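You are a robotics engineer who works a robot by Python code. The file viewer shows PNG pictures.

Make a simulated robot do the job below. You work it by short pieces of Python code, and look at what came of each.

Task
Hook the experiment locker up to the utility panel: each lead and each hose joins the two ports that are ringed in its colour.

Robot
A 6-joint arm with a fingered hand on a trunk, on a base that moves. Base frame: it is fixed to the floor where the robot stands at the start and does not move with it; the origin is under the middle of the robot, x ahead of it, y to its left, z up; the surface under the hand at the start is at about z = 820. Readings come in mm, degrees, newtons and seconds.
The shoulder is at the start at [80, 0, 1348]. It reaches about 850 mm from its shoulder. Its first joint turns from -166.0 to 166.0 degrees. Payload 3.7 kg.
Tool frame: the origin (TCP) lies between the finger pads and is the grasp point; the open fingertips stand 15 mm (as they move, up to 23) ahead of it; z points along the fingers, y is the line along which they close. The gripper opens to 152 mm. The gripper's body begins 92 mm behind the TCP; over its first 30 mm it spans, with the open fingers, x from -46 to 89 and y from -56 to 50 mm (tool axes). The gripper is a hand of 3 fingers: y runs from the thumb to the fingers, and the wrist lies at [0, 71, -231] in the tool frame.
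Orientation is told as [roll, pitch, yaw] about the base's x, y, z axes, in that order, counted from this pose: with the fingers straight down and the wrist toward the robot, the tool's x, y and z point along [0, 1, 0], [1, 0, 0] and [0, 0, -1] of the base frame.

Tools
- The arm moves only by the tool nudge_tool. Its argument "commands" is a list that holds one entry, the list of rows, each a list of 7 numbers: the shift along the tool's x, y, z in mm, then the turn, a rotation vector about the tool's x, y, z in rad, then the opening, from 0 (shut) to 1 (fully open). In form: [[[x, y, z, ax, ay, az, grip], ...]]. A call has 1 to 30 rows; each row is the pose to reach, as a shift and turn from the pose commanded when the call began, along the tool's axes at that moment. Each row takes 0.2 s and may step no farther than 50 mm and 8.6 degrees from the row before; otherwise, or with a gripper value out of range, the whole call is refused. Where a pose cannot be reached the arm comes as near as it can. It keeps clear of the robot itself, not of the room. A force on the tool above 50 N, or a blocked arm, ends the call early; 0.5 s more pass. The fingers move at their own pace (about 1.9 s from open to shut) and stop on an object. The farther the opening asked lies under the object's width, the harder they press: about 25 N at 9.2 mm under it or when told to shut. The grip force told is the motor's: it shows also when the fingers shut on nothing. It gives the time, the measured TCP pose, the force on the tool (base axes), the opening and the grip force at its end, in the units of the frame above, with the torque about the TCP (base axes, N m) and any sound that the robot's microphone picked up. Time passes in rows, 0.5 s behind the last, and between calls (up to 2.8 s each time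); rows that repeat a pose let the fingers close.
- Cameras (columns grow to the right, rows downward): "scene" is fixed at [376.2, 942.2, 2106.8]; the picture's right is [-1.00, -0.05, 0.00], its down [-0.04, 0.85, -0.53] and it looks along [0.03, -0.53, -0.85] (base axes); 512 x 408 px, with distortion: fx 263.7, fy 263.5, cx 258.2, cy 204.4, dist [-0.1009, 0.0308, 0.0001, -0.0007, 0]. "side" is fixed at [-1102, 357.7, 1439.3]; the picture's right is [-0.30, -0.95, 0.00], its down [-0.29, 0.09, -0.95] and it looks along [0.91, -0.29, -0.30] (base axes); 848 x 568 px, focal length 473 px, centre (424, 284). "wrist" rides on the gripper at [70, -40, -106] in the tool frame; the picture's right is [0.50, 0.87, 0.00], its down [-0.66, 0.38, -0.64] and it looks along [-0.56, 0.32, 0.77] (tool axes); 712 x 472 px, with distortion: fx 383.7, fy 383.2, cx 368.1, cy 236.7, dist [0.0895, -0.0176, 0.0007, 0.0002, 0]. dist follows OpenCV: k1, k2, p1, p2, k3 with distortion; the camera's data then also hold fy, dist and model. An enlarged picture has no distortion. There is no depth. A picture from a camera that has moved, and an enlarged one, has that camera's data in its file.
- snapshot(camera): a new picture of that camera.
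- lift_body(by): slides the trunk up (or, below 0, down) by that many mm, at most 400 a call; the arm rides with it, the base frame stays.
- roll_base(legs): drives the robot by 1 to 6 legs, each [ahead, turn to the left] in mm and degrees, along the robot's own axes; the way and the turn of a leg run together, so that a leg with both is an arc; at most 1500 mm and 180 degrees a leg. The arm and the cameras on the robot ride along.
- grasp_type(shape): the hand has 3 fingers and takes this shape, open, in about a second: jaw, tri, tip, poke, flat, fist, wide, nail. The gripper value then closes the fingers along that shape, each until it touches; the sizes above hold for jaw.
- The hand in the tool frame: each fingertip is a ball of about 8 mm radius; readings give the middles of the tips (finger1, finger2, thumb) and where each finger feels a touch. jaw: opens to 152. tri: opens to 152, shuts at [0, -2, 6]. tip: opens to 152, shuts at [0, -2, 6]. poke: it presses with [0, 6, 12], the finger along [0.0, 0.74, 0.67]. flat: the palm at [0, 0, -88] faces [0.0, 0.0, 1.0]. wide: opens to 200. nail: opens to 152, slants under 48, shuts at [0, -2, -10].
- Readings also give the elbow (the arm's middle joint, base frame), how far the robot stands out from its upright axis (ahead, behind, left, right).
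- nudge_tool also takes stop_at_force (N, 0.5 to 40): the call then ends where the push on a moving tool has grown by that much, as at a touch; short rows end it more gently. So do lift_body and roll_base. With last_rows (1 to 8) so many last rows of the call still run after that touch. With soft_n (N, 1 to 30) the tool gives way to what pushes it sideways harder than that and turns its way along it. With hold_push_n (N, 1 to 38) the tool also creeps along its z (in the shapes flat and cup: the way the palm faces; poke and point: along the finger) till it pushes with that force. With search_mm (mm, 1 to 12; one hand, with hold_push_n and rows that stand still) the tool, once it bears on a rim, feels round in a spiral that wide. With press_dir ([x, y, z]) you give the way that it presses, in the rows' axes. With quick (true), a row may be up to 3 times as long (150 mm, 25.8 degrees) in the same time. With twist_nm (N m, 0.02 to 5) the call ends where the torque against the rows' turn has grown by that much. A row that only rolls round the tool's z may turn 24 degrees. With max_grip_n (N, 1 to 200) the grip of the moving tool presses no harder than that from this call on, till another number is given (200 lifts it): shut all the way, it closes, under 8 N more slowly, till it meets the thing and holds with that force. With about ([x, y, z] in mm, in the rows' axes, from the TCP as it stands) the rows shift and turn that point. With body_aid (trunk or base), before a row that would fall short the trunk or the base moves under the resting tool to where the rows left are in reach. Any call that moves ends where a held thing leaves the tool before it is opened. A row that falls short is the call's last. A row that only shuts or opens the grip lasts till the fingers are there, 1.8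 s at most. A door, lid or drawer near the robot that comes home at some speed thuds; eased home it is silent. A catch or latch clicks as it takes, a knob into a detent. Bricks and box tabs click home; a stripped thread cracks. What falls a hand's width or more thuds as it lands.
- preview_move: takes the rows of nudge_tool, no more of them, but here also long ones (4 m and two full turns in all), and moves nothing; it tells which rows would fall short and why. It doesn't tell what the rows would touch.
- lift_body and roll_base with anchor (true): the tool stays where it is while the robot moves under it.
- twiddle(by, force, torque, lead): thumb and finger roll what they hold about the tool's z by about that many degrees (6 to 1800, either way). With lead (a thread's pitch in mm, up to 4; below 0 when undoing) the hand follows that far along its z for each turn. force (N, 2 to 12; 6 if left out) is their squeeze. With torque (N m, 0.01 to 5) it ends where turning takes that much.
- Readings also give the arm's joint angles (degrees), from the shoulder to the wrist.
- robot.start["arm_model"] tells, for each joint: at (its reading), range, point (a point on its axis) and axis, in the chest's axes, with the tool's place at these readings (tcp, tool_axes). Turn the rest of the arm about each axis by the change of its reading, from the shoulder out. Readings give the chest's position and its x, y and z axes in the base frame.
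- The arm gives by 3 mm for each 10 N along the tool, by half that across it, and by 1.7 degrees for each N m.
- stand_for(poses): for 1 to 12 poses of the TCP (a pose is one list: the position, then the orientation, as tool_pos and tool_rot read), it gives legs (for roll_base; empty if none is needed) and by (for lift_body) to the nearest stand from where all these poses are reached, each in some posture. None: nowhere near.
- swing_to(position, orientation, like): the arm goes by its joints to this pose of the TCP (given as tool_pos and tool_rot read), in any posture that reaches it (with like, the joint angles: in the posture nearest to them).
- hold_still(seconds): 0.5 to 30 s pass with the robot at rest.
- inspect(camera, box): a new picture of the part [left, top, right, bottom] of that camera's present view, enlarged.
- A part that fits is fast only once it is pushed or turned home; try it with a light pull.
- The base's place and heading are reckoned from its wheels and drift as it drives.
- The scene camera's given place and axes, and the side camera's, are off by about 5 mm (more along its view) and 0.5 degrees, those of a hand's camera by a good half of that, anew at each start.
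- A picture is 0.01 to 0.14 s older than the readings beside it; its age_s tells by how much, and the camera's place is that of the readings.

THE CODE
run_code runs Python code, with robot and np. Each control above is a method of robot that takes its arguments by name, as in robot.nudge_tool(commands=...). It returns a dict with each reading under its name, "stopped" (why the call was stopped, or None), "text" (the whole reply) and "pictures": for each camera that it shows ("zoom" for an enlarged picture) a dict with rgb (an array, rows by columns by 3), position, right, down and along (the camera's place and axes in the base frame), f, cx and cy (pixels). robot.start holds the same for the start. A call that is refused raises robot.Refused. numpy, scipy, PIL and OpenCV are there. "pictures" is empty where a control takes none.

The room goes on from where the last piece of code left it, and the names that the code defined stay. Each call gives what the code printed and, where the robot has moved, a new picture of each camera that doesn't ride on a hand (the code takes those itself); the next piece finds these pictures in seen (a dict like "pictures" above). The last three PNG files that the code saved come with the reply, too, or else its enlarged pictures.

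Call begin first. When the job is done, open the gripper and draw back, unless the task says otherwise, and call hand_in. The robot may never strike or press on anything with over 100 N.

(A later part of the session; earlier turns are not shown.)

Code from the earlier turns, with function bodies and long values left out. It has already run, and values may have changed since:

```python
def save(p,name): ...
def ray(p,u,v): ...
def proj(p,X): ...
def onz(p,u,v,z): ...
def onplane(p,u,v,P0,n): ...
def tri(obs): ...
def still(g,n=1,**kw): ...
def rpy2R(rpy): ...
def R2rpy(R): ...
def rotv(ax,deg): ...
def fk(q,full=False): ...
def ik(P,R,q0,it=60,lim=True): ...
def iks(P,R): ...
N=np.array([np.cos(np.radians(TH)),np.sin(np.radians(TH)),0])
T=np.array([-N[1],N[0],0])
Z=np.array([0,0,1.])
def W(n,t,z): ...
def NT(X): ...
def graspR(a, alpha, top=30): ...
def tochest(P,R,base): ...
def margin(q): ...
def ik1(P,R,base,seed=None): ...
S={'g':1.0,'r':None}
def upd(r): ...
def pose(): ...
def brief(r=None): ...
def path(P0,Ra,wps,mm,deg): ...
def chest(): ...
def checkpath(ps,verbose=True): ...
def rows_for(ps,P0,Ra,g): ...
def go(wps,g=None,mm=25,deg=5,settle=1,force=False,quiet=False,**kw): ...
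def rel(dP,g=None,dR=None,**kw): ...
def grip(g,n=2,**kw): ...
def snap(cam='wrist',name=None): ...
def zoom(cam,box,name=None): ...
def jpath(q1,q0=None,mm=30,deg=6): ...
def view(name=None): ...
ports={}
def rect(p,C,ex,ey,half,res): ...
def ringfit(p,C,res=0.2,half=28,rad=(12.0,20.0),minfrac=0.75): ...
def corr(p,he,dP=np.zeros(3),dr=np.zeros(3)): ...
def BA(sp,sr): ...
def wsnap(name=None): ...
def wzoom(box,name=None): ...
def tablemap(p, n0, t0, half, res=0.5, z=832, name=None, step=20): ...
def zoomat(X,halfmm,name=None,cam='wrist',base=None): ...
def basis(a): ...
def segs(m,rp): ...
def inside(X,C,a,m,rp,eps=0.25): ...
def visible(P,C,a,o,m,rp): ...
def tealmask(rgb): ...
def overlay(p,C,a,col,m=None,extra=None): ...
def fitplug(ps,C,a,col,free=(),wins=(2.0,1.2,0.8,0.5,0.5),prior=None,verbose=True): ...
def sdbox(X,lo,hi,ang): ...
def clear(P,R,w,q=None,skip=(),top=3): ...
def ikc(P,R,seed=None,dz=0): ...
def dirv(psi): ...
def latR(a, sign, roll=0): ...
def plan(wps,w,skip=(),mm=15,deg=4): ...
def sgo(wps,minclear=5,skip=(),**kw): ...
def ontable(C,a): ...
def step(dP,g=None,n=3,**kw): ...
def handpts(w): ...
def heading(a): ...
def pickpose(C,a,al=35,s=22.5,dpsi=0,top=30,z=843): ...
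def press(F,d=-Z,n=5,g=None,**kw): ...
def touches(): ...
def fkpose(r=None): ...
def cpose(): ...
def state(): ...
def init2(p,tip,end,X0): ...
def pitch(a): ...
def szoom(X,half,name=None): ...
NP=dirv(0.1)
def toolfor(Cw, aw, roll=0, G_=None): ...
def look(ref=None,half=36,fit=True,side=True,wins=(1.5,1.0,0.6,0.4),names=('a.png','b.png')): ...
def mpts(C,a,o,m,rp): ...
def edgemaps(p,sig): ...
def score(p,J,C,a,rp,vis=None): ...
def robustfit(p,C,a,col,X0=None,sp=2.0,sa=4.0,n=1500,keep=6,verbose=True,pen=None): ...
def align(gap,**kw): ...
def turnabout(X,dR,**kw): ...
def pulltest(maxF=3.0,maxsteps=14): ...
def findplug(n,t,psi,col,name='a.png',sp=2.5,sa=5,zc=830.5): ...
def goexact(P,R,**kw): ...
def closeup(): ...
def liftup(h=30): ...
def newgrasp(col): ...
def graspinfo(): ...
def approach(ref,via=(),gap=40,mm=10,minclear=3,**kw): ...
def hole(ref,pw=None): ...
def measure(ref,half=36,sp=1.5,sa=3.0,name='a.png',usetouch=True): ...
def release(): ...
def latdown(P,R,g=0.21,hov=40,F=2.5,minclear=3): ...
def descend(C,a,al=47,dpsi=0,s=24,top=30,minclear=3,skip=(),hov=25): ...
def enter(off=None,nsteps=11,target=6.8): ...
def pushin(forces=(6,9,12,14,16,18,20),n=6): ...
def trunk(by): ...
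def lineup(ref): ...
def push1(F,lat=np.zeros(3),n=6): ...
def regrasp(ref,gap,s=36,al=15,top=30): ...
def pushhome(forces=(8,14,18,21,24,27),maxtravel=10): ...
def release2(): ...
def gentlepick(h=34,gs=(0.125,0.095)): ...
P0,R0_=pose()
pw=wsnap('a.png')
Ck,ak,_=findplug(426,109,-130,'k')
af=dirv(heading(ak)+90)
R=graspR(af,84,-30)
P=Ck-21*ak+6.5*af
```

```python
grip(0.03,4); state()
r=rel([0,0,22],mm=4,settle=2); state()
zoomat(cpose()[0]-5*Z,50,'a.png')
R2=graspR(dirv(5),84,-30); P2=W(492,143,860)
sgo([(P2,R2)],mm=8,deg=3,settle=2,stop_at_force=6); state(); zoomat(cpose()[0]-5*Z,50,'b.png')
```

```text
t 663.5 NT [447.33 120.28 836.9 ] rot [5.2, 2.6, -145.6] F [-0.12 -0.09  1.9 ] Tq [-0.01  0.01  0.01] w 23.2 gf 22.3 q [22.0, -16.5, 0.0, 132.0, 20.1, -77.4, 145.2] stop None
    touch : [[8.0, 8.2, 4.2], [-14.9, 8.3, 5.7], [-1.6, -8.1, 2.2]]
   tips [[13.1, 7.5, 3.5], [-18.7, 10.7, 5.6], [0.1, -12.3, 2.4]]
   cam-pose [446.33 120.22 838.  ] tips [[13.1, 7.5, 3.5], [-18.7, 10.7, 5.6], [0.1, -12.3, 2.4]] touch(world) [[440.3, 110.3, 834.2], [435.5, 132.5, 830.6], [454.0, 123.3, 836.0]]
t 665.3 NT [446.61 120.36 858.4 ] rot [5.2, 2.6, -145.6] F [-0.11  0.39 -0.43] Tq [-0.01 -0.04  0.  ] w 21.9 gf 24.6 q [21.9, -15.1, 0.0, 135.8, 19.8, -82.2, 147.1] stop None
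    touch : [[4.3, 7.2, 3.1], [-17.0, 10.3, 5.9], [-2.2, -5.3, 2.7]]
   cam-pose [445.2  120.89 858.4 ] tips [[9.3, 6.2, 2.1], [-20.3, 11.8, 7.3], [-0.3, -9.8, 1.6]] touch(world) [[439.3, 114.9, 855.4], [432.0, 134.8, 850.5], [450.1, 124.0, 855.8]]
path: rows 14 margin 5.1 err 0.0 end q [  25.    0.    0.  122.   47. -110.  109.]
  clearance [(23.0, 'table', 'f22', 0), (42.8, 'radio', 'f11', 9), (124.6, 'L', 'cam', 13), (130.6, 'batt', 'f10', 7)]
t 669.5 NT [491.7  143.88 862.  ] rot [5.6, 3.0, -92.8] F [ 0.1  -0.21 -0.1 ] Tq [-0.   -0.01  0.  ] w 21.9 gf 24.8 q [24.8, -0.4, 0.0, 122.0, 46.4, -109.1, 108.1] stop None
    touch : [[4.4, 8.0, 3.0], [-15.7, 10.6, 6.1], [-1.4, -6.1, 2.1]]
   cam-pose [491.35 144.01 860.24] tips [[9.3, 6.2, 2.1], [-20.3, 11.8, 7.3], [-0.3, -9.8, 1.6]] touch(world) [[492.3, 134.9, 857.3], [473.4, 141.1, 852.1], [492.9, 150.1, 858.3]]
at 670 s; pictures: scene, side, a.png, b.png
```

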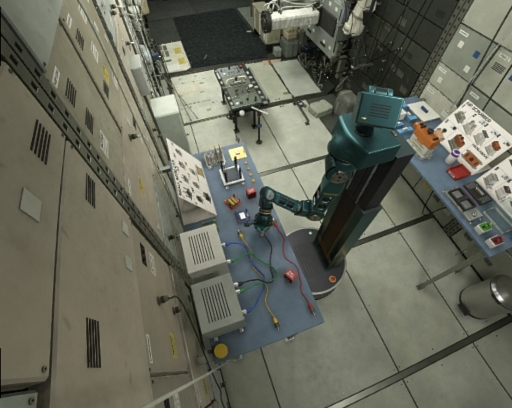

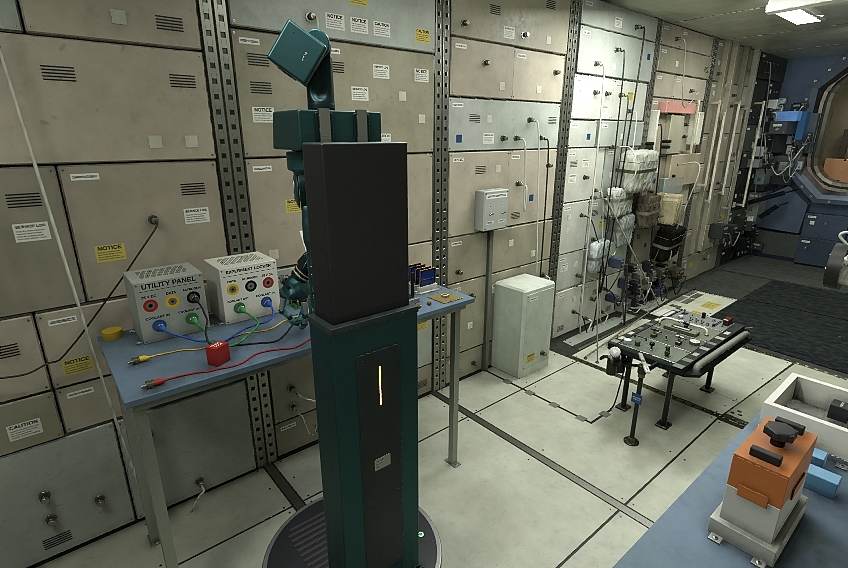

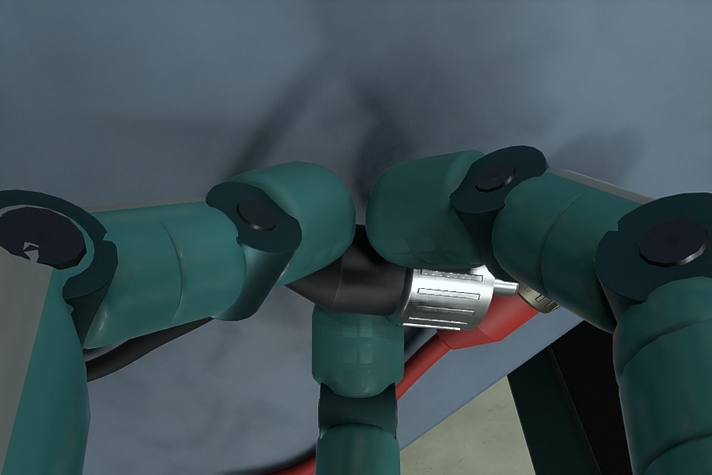

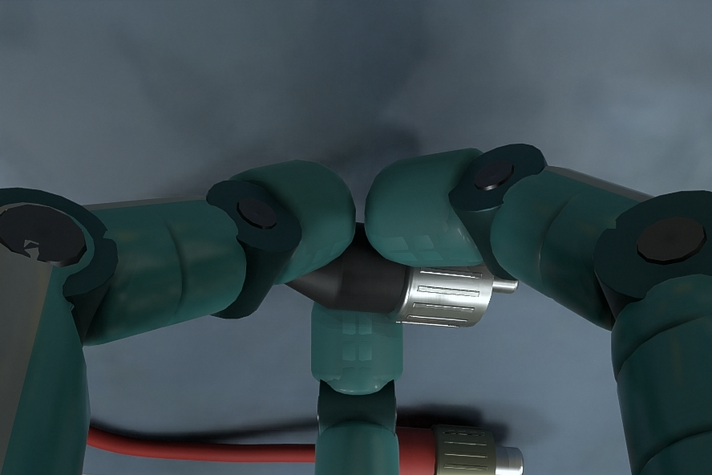

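```python
rel([0,0,-17],mm=4,settle=1,stop_at_force=4); press(2,n=6); grip(0.21,4)
rel([0,0,30],mm=5,settle=1); 
sgo([(W(485,160,900),graspR(dirv(-90),50,30))],g=0.5,mm=12,deg=5,settle=2)
pw=wsnap(); tablemap(pw,480,130,(110,80),0.33,z=830,name='b.png')
```

```text
t 670.9 NT [491.51 142.88 843.5 ] rot [5.5, 3.0, -92.8] F [-0.62 -0.72 -0.8 ] Tq [ 0.02  0.03 -0.02] w 21.9 gf 24.7 q [24.8, -1.5, 0.0, 119.2, 45.5, -106.4, 105.2] stop None
    touch : [[5.3, 7.1, 3.2], [-16.0, 10.3, 5.4], [-2.2, -5.4, 2.2]]
t 672.3 NT [491.91 140.67 839.3 ] rot [5.6, 3.0, -92.8] F [-0.37 -0.09 -0.38] Tq [-0.02 -0.02  0.01] w 21.9 gf 25.0 q [24.9, -1.6, 0.0, 118.5, 45.4, -105.8, 104.5] stop None
    touch : [[5.0, 8.0, 2.9], [-16.3, 9.6, 6.0], [-1.2, -6.2, 1.4]]
t 673.9 NT [491.82 140.71 839.4 ] rot [5.6, 3.0, -92.8] F [-0.01 -0.02 -0.05] Tq [-0.03 -0.01  0.02] w 32.3 gf 0.0 q [24.8, -1.7, 0.0, 118.6, 45.4, -105.8, 104.6] stop None
   tips [[20.8, 12.0, 6.2], [-21.2, 11.6, 6.0], [0.3, -23.3, 6.5]]
t 675.5 NT [491.19 141.82 870.2 ] rot [5.6, 3.0, -92.8] F [-0.13 -0.59  0.2 ] Tq [0.01 0.01 0.  ] w 32.3 gf 0.0 q [24.9, 0.3, 0.0, 123.4, 47.0, -110.5, 109.6] stop None
path: rows 13 margin 5.8 err 0.0 end q [-21.  -3.   0. 129. -25. -97. 148.]
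  clearance [(36.4, 'table', 'f22', 0), (52.9, 'radio', 'f11', 0), (127.3, 'L', 'cam', 0)]
t 678.2 NT [484.35 160.12 898.5 ] rot [35.8, -18.9, -133.8] F [-0.3  -0.1   0.17] Tq [ 0.   -0.02  0.  ] w 75.6 gf 0.0 q [-20.9, -3.3, 0.0, 128.4, -24.8, -95.7, 148.4] stop None
at 678 s; pictures: scene, side, b.png
```

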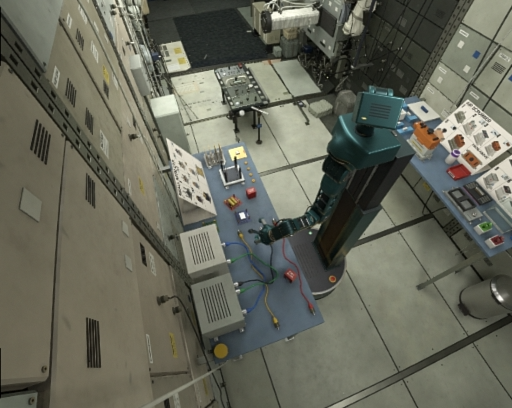

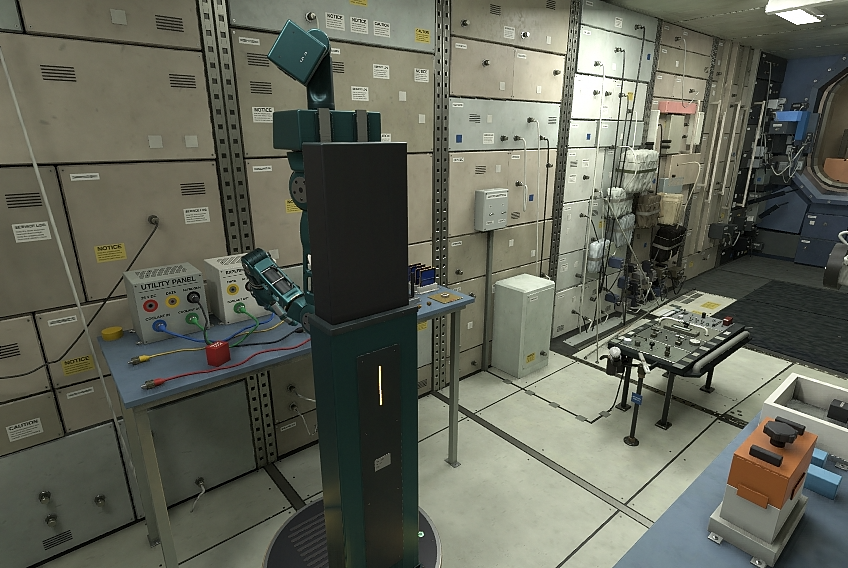

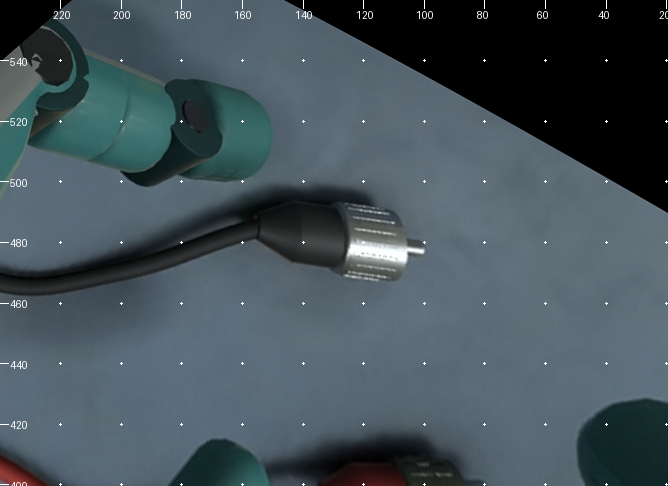

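```python
Ck,ak,_=findplug(479,110,-97,'k')
descend(Ck,ak); zoomat(Ck-20*ak,40,'b.png')
```

```text
plug k [479.45 111.58 830.39] heading -97.9 pitch -0.9
t 679.8 NT [484.24 160.38 898.7 ] rot [35.7, -18.9, -133.7] F [0.03 0.25 0.  ] Tq [ 0.02 -0.05  0.01] w 29.1 gf 0.0 q [-20.9, -3.3, 0.0, 128.5, -24.7, -95.7, 148.4] stop None
   tips [[18.5, 10.9, 5.8], [-18.5, 11.2, 6.5], [0.4, -23.2, 6.1]]
path: rows 5 margin 15.2 err 0.0 end q [-18.  -5.   0. 117. -30. -87. 157.]
  clearance [(59.2, 'radio', 'f12', 4), (127.5, 'L', 'cam', 2), (144.4, 'cube', 'palm', 4)]
t 682.8 NT [483.89 135.5  849.2 ] rot [39.0, -20.1, -143.2] F [-0.25 -0.2   0.1 ] Tq [ 0.02 -0.03 -0.01] w 29.4 gf 0.1 q [-18.2, -4.7, 0.0, 116.3, -30.0, -86.2, 157.2] stop None
t 684.8 NT [484.71 135.38 841.6 ] rot [39.3, -19.9, -143.2] F [ 0.32 -0.13  1.45] Tq [-0.03 -0.07 -0.04] w 30.0 gf 0.1 q [-18.3, -4.9, 0.0, 115.1, -30.2, -84.8, 158.0] stop None
    touch : [None, None, [-4.6, -23.7, 15.2]]
t 685.8 NT [484.37 135.09 841.5 ] rot [39.2, -19.8, -143.3] F [-0.47 -0.85  3.76] Tq [-0.02 -0.08 -0.01] w 30.8 gf 0.2 q [-18.3, -4.9, 0.0, 115.0, -30.3, -84.7, 158.1] stop None
    touch : [None, None, [-4.5, -23.6, 14.7]]
   cam-pose [481.83 134.8  842.35] tips [[19.7, 11.7, 5.7], [-19.6, 10.8, 6.1], [0.5, -23.1, 6.1]] touch(world) [None, None, [500.1, 133.6, 821.0]]
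at 686 s; pictures: scene, side, a.png, b.png
```

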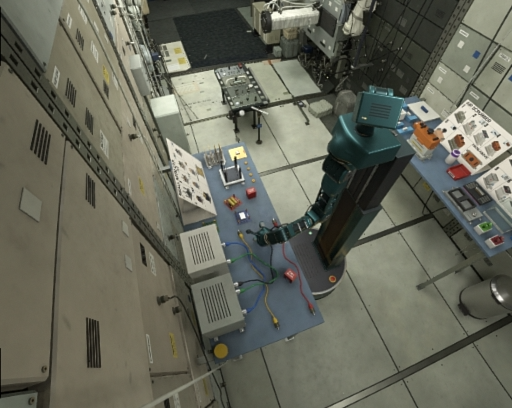

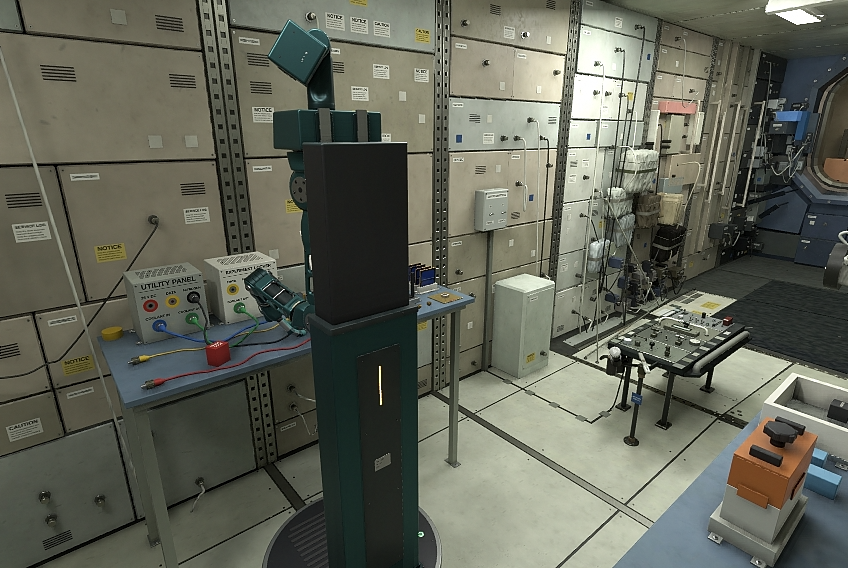

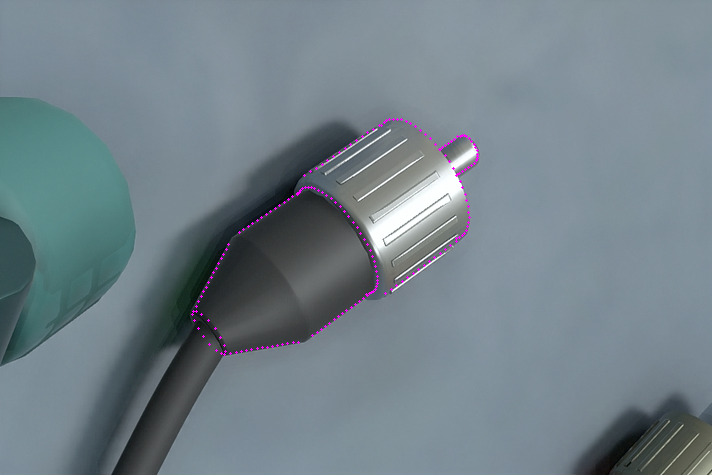

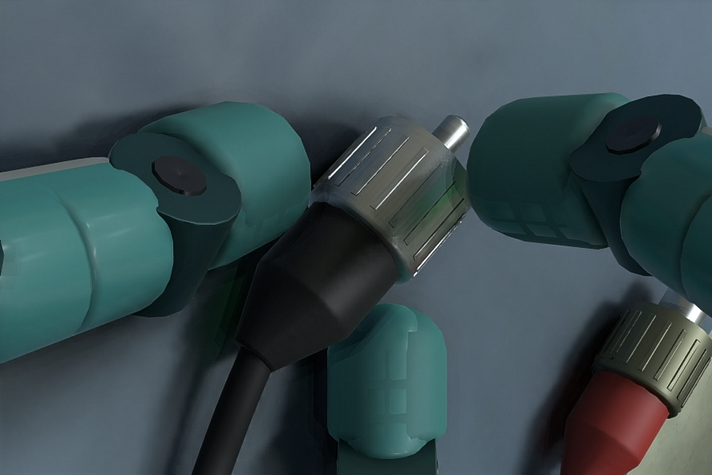

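```python
ok=gentlepick(gs=(0.112,)); grip(0.088,3); newgrasp('k'); graspinfo()
```

```text
t 686.9 NT [484.38 135.63 841.2 ] rot [39.1, -19.9, -143.2] F [0.65 0.47 4.16] Tq [ 0.05 -0.04 -0.03] w 27.1 gf 0.0 q [-18.3, -5.0, 0.0, 115.1, -30.1, -84.8, 158.0] stop None
    touch : [None, [-18.5, 5.3, 14.2], [-5.6, -22.2, 13.3]]
   tips [[19.3, 10.8, 5.5], [-19.2, 10.7, 5.9], [-0.2, -20.9, 6.4]]
t 687.9 NT [482.37 134.93 841.5 ] rot [39.1, -19.9, -143.2] F [0.5  0.87 4.15] Tq [ 0.04 -0.08  0.03] w 27.1 gf 0.0 q [-18.3, -5.0, 0.0, 115.1, -30.1, -84.8, 158.0] stop None
    touch : [None, [-19.2, 6.3, 13.3], [-5.1, -22.4, 15.1]]
   cam-pose [481.44 135.13 842.27] tips [[19.3, 10.8, 5.5], [-19.2, 10.7, 5.9], [-0.2, -20.9, 6.4]] touch(world) [None, [466.7, 138.0, 823.3], [498.3, 133.8, 820.6]]
t 689.2 NT [482.5  134.98 842.9 ] rot [39.3, -20.0, -143.2] F [0.37 0.31 3.73] Tq [-0.08  0.02  0.  ] w 26.6 gf 8.8 q [-18.3, -5.0, 0.0, 115.0, -30.3, -84.8, 158.0] stop None
    touch : [[10.2, 7.3, 12.4], [-14.0, 5.2, 5.1], [-3.0, -13.7, 4.8]]
   tips [[12.5, 6.8, 2.7], [-16.8, 10.6, 5.3], [0.3, -19.7, 5.4]]
   cam-pose [482.35 134.38 842.06] tips [[12.5, 6.8, 2.7], [-16.8, 10.6, 5.3], [0.3, -19.7, 5.4]] touch(world) [[478.7, 117.1, 841.6], [471.5, 139.4, 831.8], [493.1, 136.5, 832.1]]
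t 691.1 NT [483.56 135.2  850.6 ] rot [39.2, -20.0, -143.2] F [-0.13 -0.18 -0.25] Tq [-0.02  0.02  0.  ] w 26.4 gf 3.2 q [-18.1, -4.6, 0.0, 116.7, -29.9, -86.6, 156.9] stop None
    touch : [None, [-13.9, 5.7, 4.2], [-3.2, -15.0, 7.0]]
   cam-pose [482.33 134.68 850.94] tips [[14.8, 8.4, 3.8], [-18.1, 9.7, 6.4], [0.4, -19.4, 5.9]] touch(world) [None, [471.1, 140.1, 841.6], [494.0, 135.8, 838.8]]
t 692.2 NT [483.52 135.11 850.6 ] rot [39.2, -20.0, -143.2] F [-0.19  0.   -0.32] Tq [-0.01  0.01 -0.01] w 23.0 gf 13.4 q [-18.1, -4.6, 0.0, 116.7, -29.9, -86.6, 156.9] stop None
    touch : [[1.9, 3.4, 8.1], [-12.5, 5.0, 4.5], [-2.7, -14.0, 6.2]]
   tips [[6.5, 4.4, 0.6], [-16.2, 9.2, 5.0], [-0.2, -18.0, 5.8]]
t 694.5 NT [482.8  135.72 874.2 ] rot [39.2, -20.0, -143.2] F [-0.26  0.31 -0.5 ] Tq [ 0.01 -0.03 -0.01] w 23.7 gf 12.7 q [-18.1, -3.4, 0.0, 121.0, -29.9, -91.4, 154.1] stop None
    touch : [[2.4, 1.4, 5.3], [-13.2, 4.5, 4.8], [-3.1, -14.7, 4.3]]
   cam-pose [481.95 134.3  875.04] tips [[7.8, 5.6, 2.2], [-16.2, 9.2, 5.0], [-0.2, -18.0, 5.8]] touch(world) [[481.2, 128.7, 873.1], [472.0, 139.1, 865.2], [493.6, 137.1, 865.0]]
t 695.6 NT [482.71 135.76 874.1 ] rot [39.2, -20.0, -143.2] F [-0.13  0.05 -0.32] Tq [0.01 0.01 0.  ] w 23.5 gf 17.4 q [-18.1, -3.4, 0.0, 121.0, -29.9, -91.4, 154.1] stop None
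    touch : [[2.2, 3.1, 7.3], [-12.0, 4.7, 5.1], [-3.3, -14.8, 4.2]]
   tips [[6.8, 3.6, 1.3], [-16.2, 9.2, 5.0], [-0.2, -18.0, 5.8]]
   in hand [ 1.09  0.91 27.46] [0.41 0.23 0.89] changed [-5.41 -2.89  1.46] 8.0 deg heading -97.5 pitch -19.0
   in hand [ 1.13  0.91 27.33] [0.4  0.23 0.89] changed [ 0.03 -0.   -0.13] 0.3 deg heading -97.8 pitch -19.2
   alpha 27.5 contacts (s,up,side) [[16.8, 11.1, -1.3], [24.1, 1.9, -9.8], [25.9, 0.3, 11.5]] TCP [24.9 11.4  0.3]
at 696 s; pictures: scene, side, a.png
```

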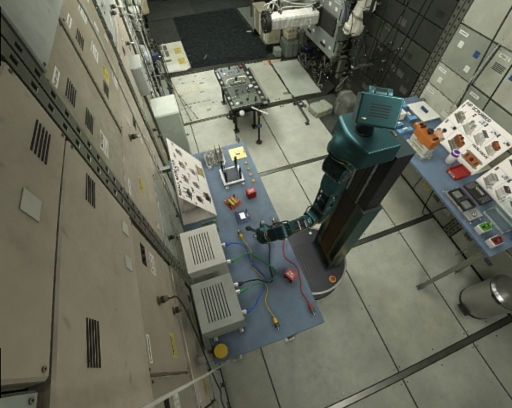

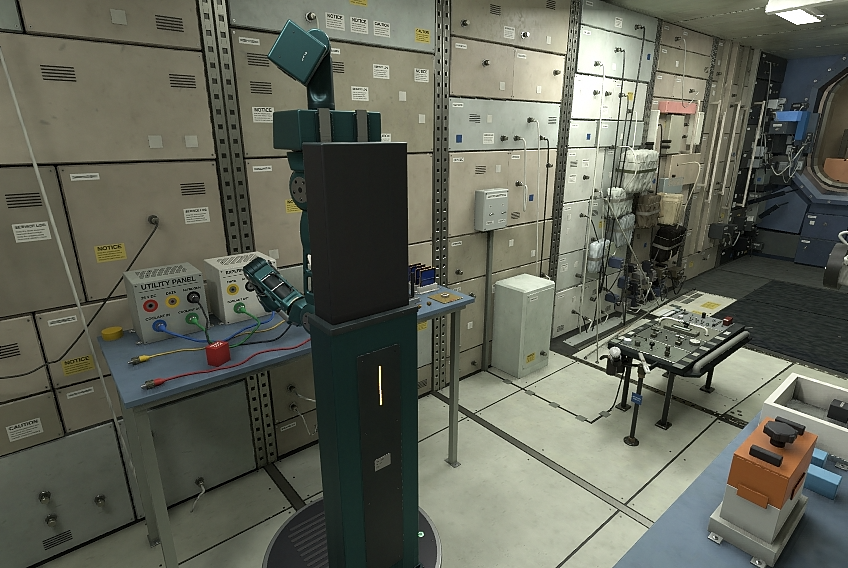

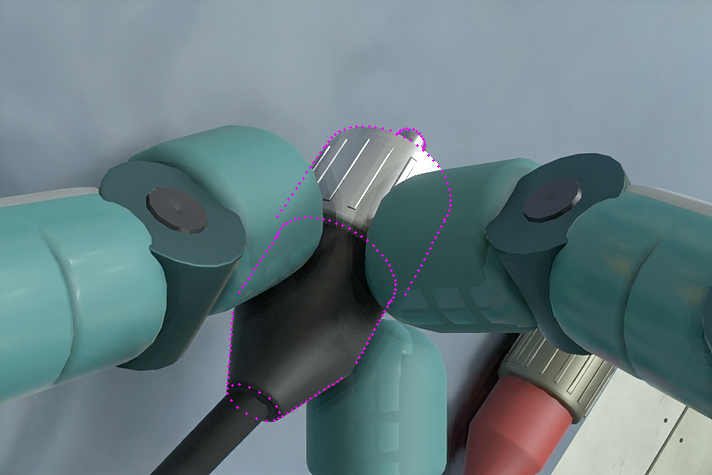

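```python
def av(psi,p=0): return dirv(psi)*np.cos(np.radians(p))+Z*np.sin(np.radians(p))
sgo([toolfor(W(545,150,900),av(-75,-10)),toolfor(W(610,180,935),av(-35,0))],mm=10,deg=3,settle=3,stop_at_force=6)
measure(None); graspinfo(); zoom('scene',[225,215,305,305],'b.png'); zoom('side',[140,255,310,370],'c.png')
```

```text
path: rows 18 margin 15.0 err 0.0 end q [-16.  -9.   0. 132.  -3. -72.  90.]
  clearance [(39.3, 'table', 'f22', 0), (72.7, 'radio', 'f12', 0), (94.8, 'L', 'cam', 6), (127.4, 'U', 'cam', 12)]
t 702.7 NT [589.87 194.39 947.7 ] rot [59.3, -26.0, -88.1] F [ 0.01 -0.01 -0.36] Tq [ 0.   -0.02  0.  ] w 24.3 gf 17.3 q [-15.6, -9.8, 0.0, 131.4, -2.5, -71.1, 89.7] stop None
    touch : [[1.0, 1.4, 4.8], [-13.1, 5.3, 4.1], [-3.5, -12.9, 4.5]]
   in hand [ 1.55  1.34 27.55] [0.41 0.22 0.89] changed [0.43 0.43 0.22] 0.7 deg heading -34.0 pitch 0.1
   alpha 27.4 contacts (s,up,side) [[20.4, 10.1, 0.1], [25.9, 1.4, -10.4], [25.6, 0.3, 10.2]] TCP [25.4 10.9  0.9]
at 703 s; pictures: scene, side, a.png, b.png, c.png
```

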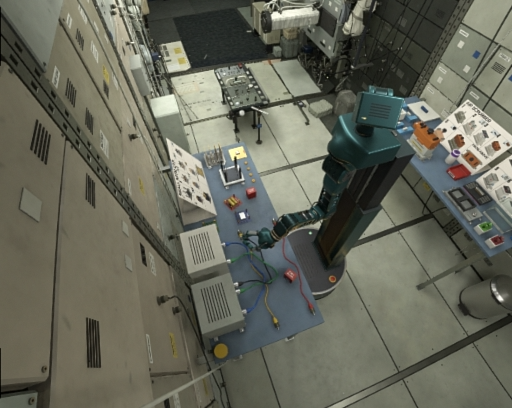

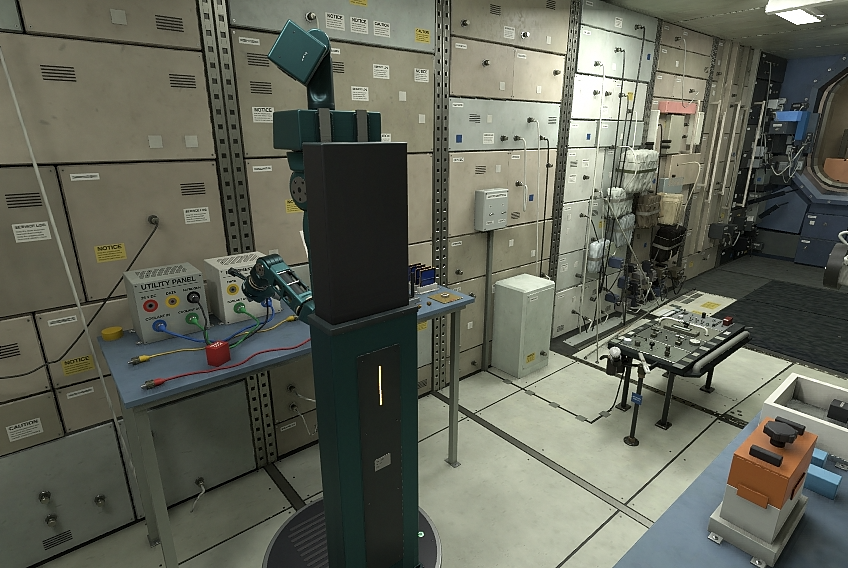

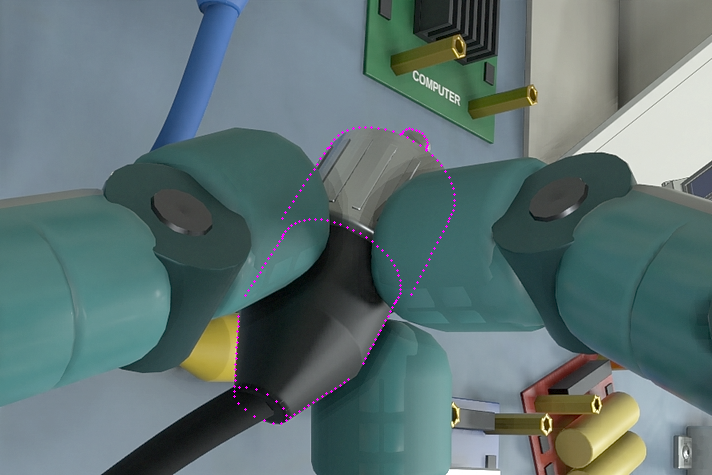

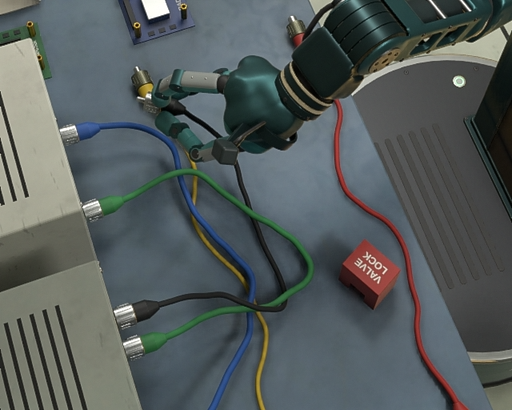

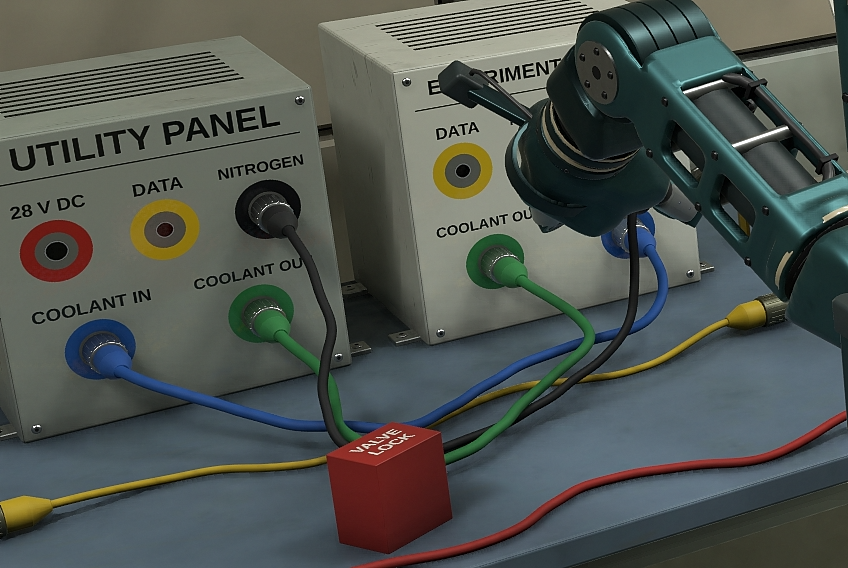

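```python
approach('Lk',gap=28); lineup('Lk')
```

```text
path: rows 11 margin 14.8 err 0.0 end q [  7.   5.   0. 117.  38. -88.  44.]
  clearance [(107.1, 'table', 'f21', 0), (113.1, 'U', 'cam', 10), (137.5, 'comp', 'f21', 10), (139.8, 'radio', 'f20', 7)]
path: rows 9 margin 14.8 err 0.0 end q [  8.   1.   0. 123.  39. -89.  44.]
  clearance [(31.9, 'L', 'f12', 8), (107.1, 'table', 'f21', 0), (127.3, 'U', 'th1', 8)]
t 706.2 NT [656.84 206.91 955.2 ] rot [58.9, -26.7, -54.0] F [-0.48  0.11 -0.72] Tq [-0.    0.02  0.01] w 24.2 gf 17.8 q [8.3, 1.3, 0.0, 121.7, 38.6, -88.7, 43.5] stop None
    touch : [[1.3, 2.3, 3.4], [-13.5, 5.0, 3.6], [-3.5, -14.1, 5.4]]
   in hand [ 1.36  1.28 27.48] [0.41 0.23 0.88] changed [-0.2  -0.05 -0.07] 1.0 deg heading -0.6 pitch 0.8
   ring off [-1.11  0.32  1.63] radii [12.16 20.18] frac 0.95
   tip-hole (n,t,z) [-15.66  -1.21   0.87] collar gap 26.3
t 707.7 NT [663.16 208.67 954.7 ] rot [57.7, -26.6, -52.7] F [-0.58  0.29 -0.65] Tq [0.01 0.01 0.  ] w 23.6 gf 17.3 q [8.3, 3.1, 0.0, 120.3, 38.7, -90.1, 43.6] stop None
    touch : [[2.2, 1.6, 6.3], [-12.9, 4.5, 4.5], [-2.7, -14.3, 4.5]]
   in hand [ 1.4   0.82 28.02] [0.38 0.22 0.9 ] changed [ 0.04 -0.47  0.54] 2.5 deg heading -0.2 pitch -2.7
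   ring off [-1.59  0.72  0.18] radii [12.2  20.27] frac 0.79
   tip-hole (n,t,z) [-9.24  0.02 -1.5 ] collar gap 19.8
t 709.2 NT [671.03 208.4  954.4 ] rot [60.5, -27.1, -54.0] F [-0.62  0.3  -0.5 ] Tq [-0.01 -0.03  0.01] w 23.7 gf 25.0 q [8.4, 2.6, 0.0, 118.8, 39.3, -86.6, 41.0] stop None
    touch : [[0.9, 2.1, 7.6], [-13.0, 4.9, 4.5], [-3.4, -12.9, 4.3]]
   in hand [ 0.74  0.44 28.1 ] [0.36 0.21 0.91] changed [-0.66 -0.37  0.07] 1.1 deg heading -0.2 pitch -1.3
   ring off [-1.93  0.14  0.6 ] radii [12.23 20.34] frac 0.71
   tip-hole (n,t,z) [-2.74 -0.13 -0.93] collar gap 13.3
   alpha 24.7 contacts (s,up,side) [[18.2, 9.4, -1.3], [25.5, 1.1, -10.7], [25.9, 0.6, 9.5]] TCP [25.9 11.   0.1]
at 709 s; pictures: scene, side, a.png, b.png
```

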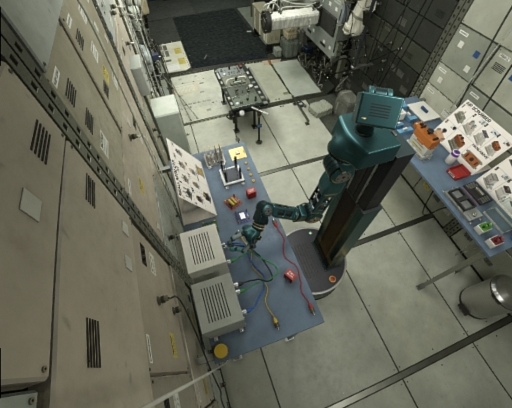

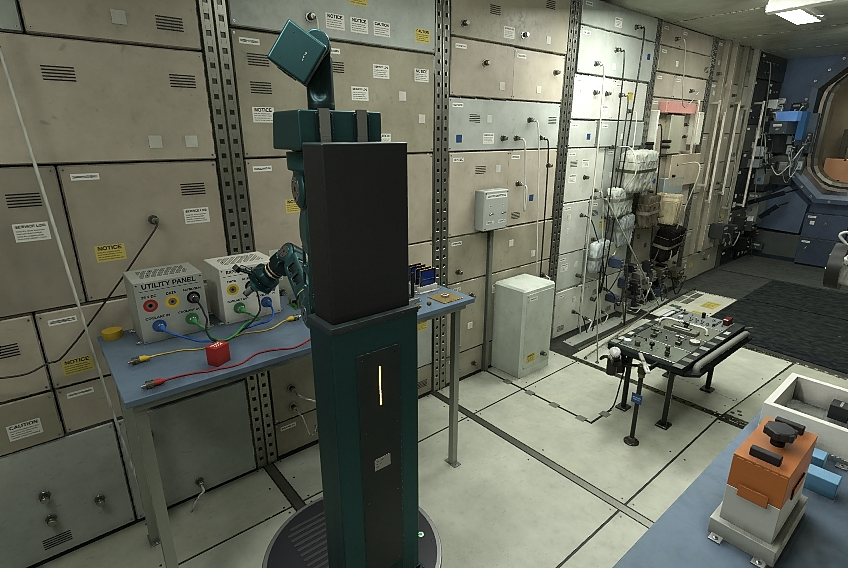

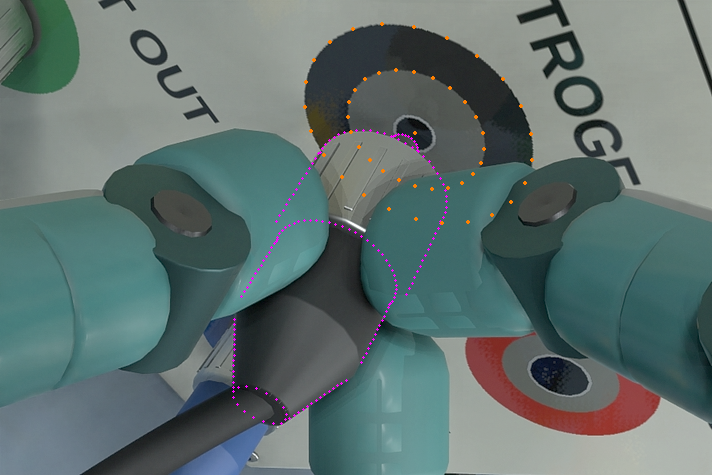

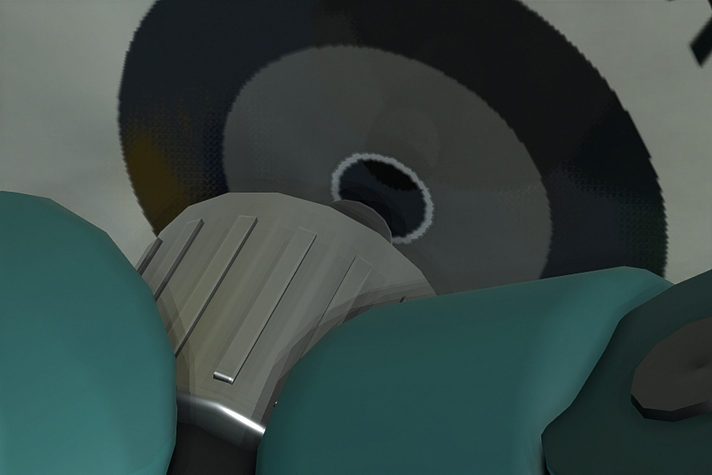

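```python
enter(off=0.2*Z); zoomat(ports['Lk']-6*NP,16,'b.png')
```

```text
F [-0.44  0.33 -1.01] gap~11.1 cmd 12.2 gf 25.2 
   F [-0.58  0.15 -0.8 ] gap~10.9 cmd 11.4 gf 24.8 
   F [-0.44  0.34 -0.63] gap~10.2 cmd 10.6 gf 25.1 
   F [-0.77  0.4  -1.05] gap~8.4 cmd 9.8 gf 25.0 
   F [-0.95  0.44 -0.9 ] gap~8.2 cmd 9.0 gf 24.6 
   F [-1.67  0.51 -1.34] gap~6.6 cmd 8.2 gf 25.1 
   F [-2.62 -0.02 -1.34] gap~6.3 cmd 7.4 gf 25.1 
   F [-3.76 -0.04 -0.71] gap~6.7 cmd 6.6 gf 24.9 
   F [-3.92 -0.03 -1.02] gap~6.6 cmd 5.8 gf 25.1
at 720 s; pictures: scene, side, b.png
```

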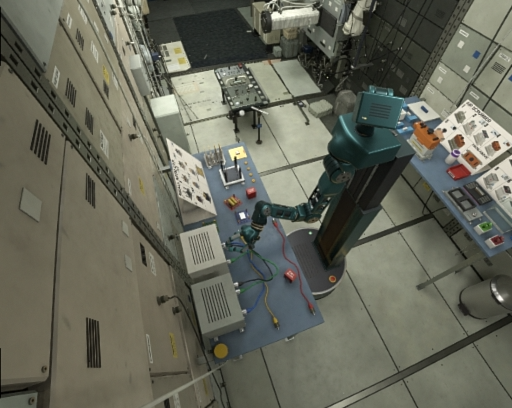

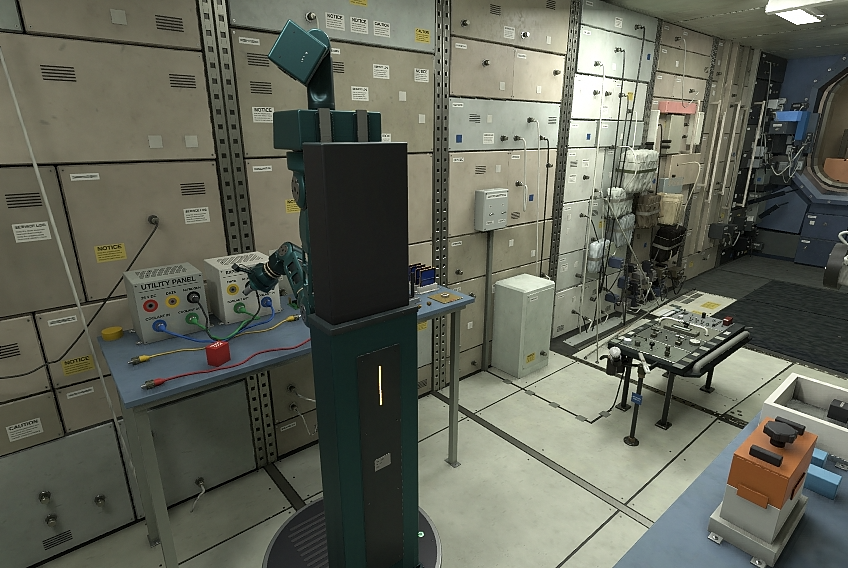

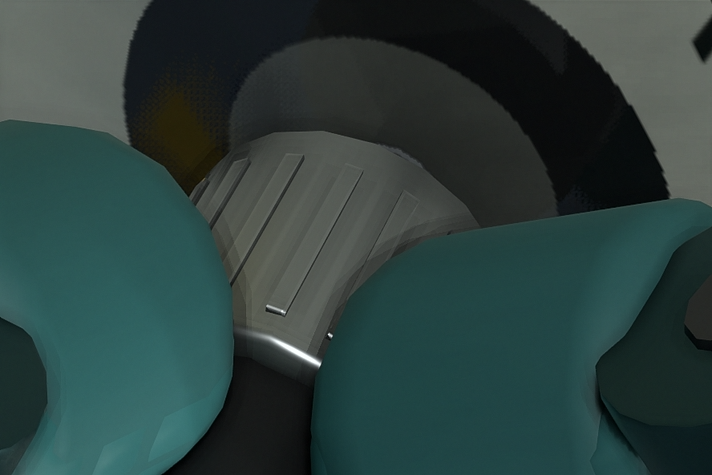

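```python
ok=pushin(forces=(6,9,12,14)); print(ok); brief(); zoomat(ports['Lk']-6*NP,20,'b.png')
```

```text
push 6 F [-5.24 -0.42 -0.65] gap~4.1 gf 25.3 heard None 
   push 9 F [-7.14 -0.2  -0.33] gap~3.3 gf 25.1 heard None 
   push 12 F [-10.05  -0.29  -0.17] gap~1.5 gf 25.3 heard None 
   push 14 F [-13.03  -0.43  -0.33] gap~1.3 gf 25.1 heard None 
False
t 727.0 NT [681.75 208.5  956.2 ] rot [60.1, -26.8, -53.8] F [-13.03  -0.43  -0.33] Tq [-0.01  0.14  0.01] w 24.5 gf 25.1 q [8.0, 5.0, 0.0, 116.4, 39.1, -86.8, 41.6] stop None
    touch : [[1.5, 1.7, 5.4], [-13.0, 4.7, 3.7], [-3.0, -13.0, 4.3]]
at 727 s; pictures: scene, side, b.png
```

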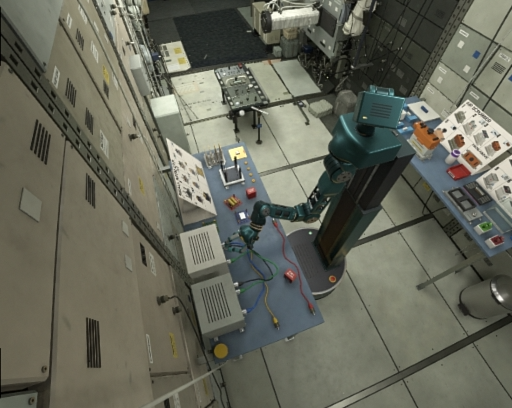

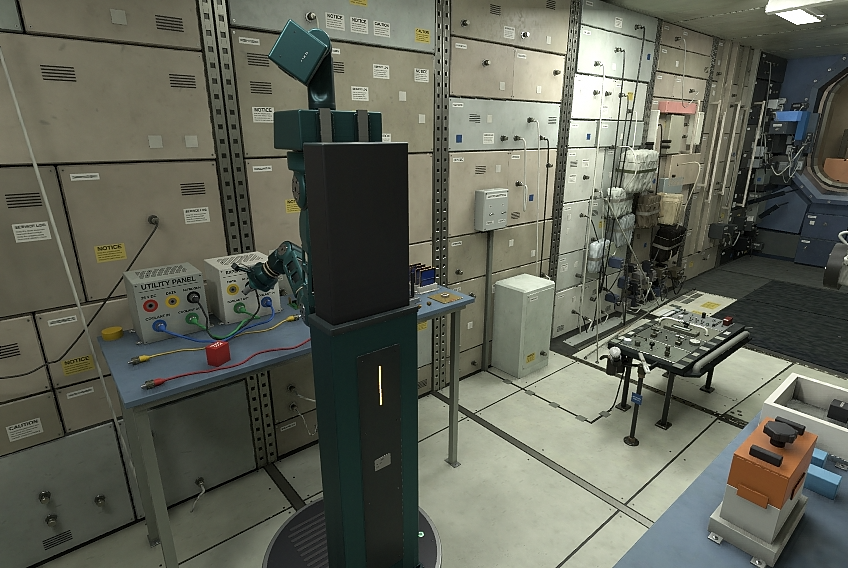

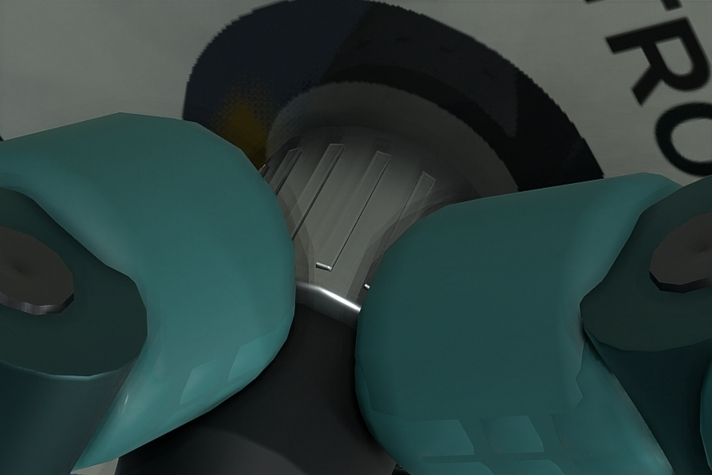

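```python
def pushmore(forces=(16,17.5,19),maxslide=2.6,n=4):
    n0=cpose()[0]@NP
    for F in forces:
        Fm=np.array(S['r']['mean force']); lat=np.clip(((Fm@T)*T+np.clip(Fm[2]+0.4,-3,0)*Z)*0.2,-0.6,0.6)
        r=push1(F,lat,n=n); print('      touch',r.get('touch'))
        if r.get('heard') or r['stopped']: return True
        tc=r.get('touch')
        if cpose()[0]@NP-n0>maxslide or tc is None or any(t is None for t in tc) or r['mean force'][2]>1.5: print('   starting to slide'); return False
    return False
ok=pushmore(); print(ok); zoomat(ports['Lk']-6*NP,20,'b.png')
```

```text
push 16 F [-15.16  -0.6   -0.28] TCP [680.71 208.46 955.17] gf 25.2 heard None 
      touch [[0.5, 2.1, 6.1], [-13.1, 4.9, 4.1], [-2.7, -13.1, 3.5]]
   push 17.5 F [-16.59  -0.47  -0.21] TCP [682.17 207.22 956.44] gf 24.7 heard None 
      touch [[1.4, 1.6, 7.7], [-13.1, 5.3, 4.8], [-2.7, -13.1, 3.7]]
   push 19 F [-17.55  -0.52   1.2 ] TCP [682.62 207.03 956.89] gf 24.6 heard None 
      touch [[0.4, 2.4, 7.9], [-13.4, 4.5, 4.6], [-2.9, -12.4, 4.2]]
False
at 730 s; pictures: scene, side, b.png
```

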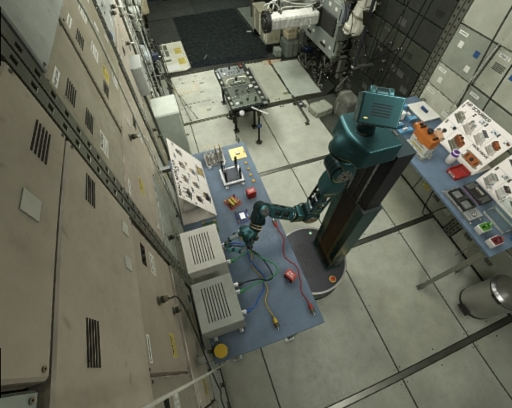

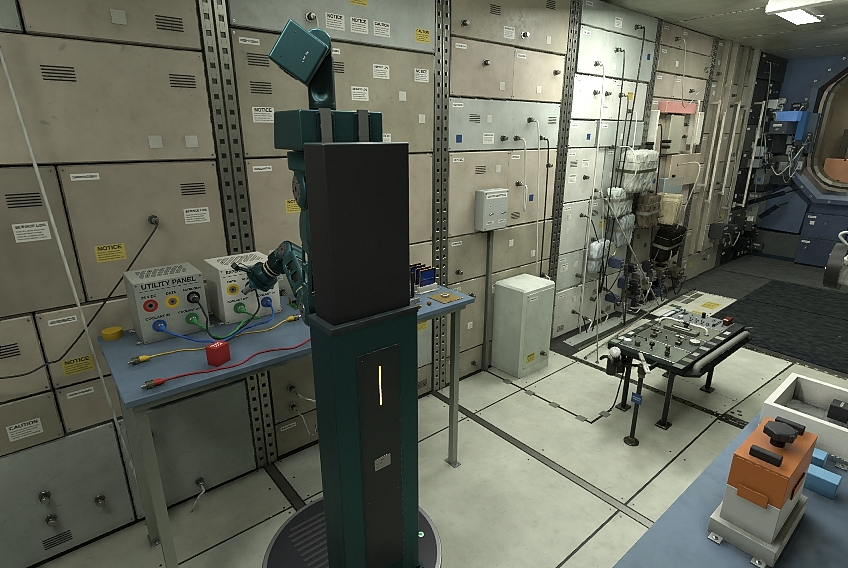

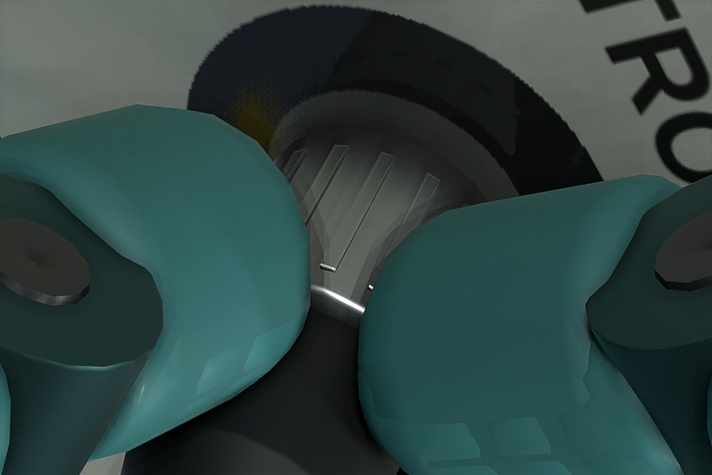

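```python
r=push1(21,0.25*Z+0.0*T,n=4); brief(); zoomat(ports['Lk']-6*NP,20,'b.png')
```

```text
push 21 F [-10.91  -1.42   6.46] TCP [691.53 206.75 962.87] gf 24.1 heard snap 
t 731.6 NT [692.59 207.03 961.8 ] rot [60.8, -27.1, -54.3] F [-10.91  -1.42   6.46] Tq [-0.01  0.14 -0.02] w 21.9 gf 24.1 q [7.8, 6.8, 0.0, 114.8, 38.9, -86.3, 41.6] stop None
    touch : [[-8.7, -7.4, -0.7], [-12.6, 1.7, 13.1], [-6.1, -13.5, 11.3]]
    heard : snap
at 732 s; pictures: scene, side, b.png
```

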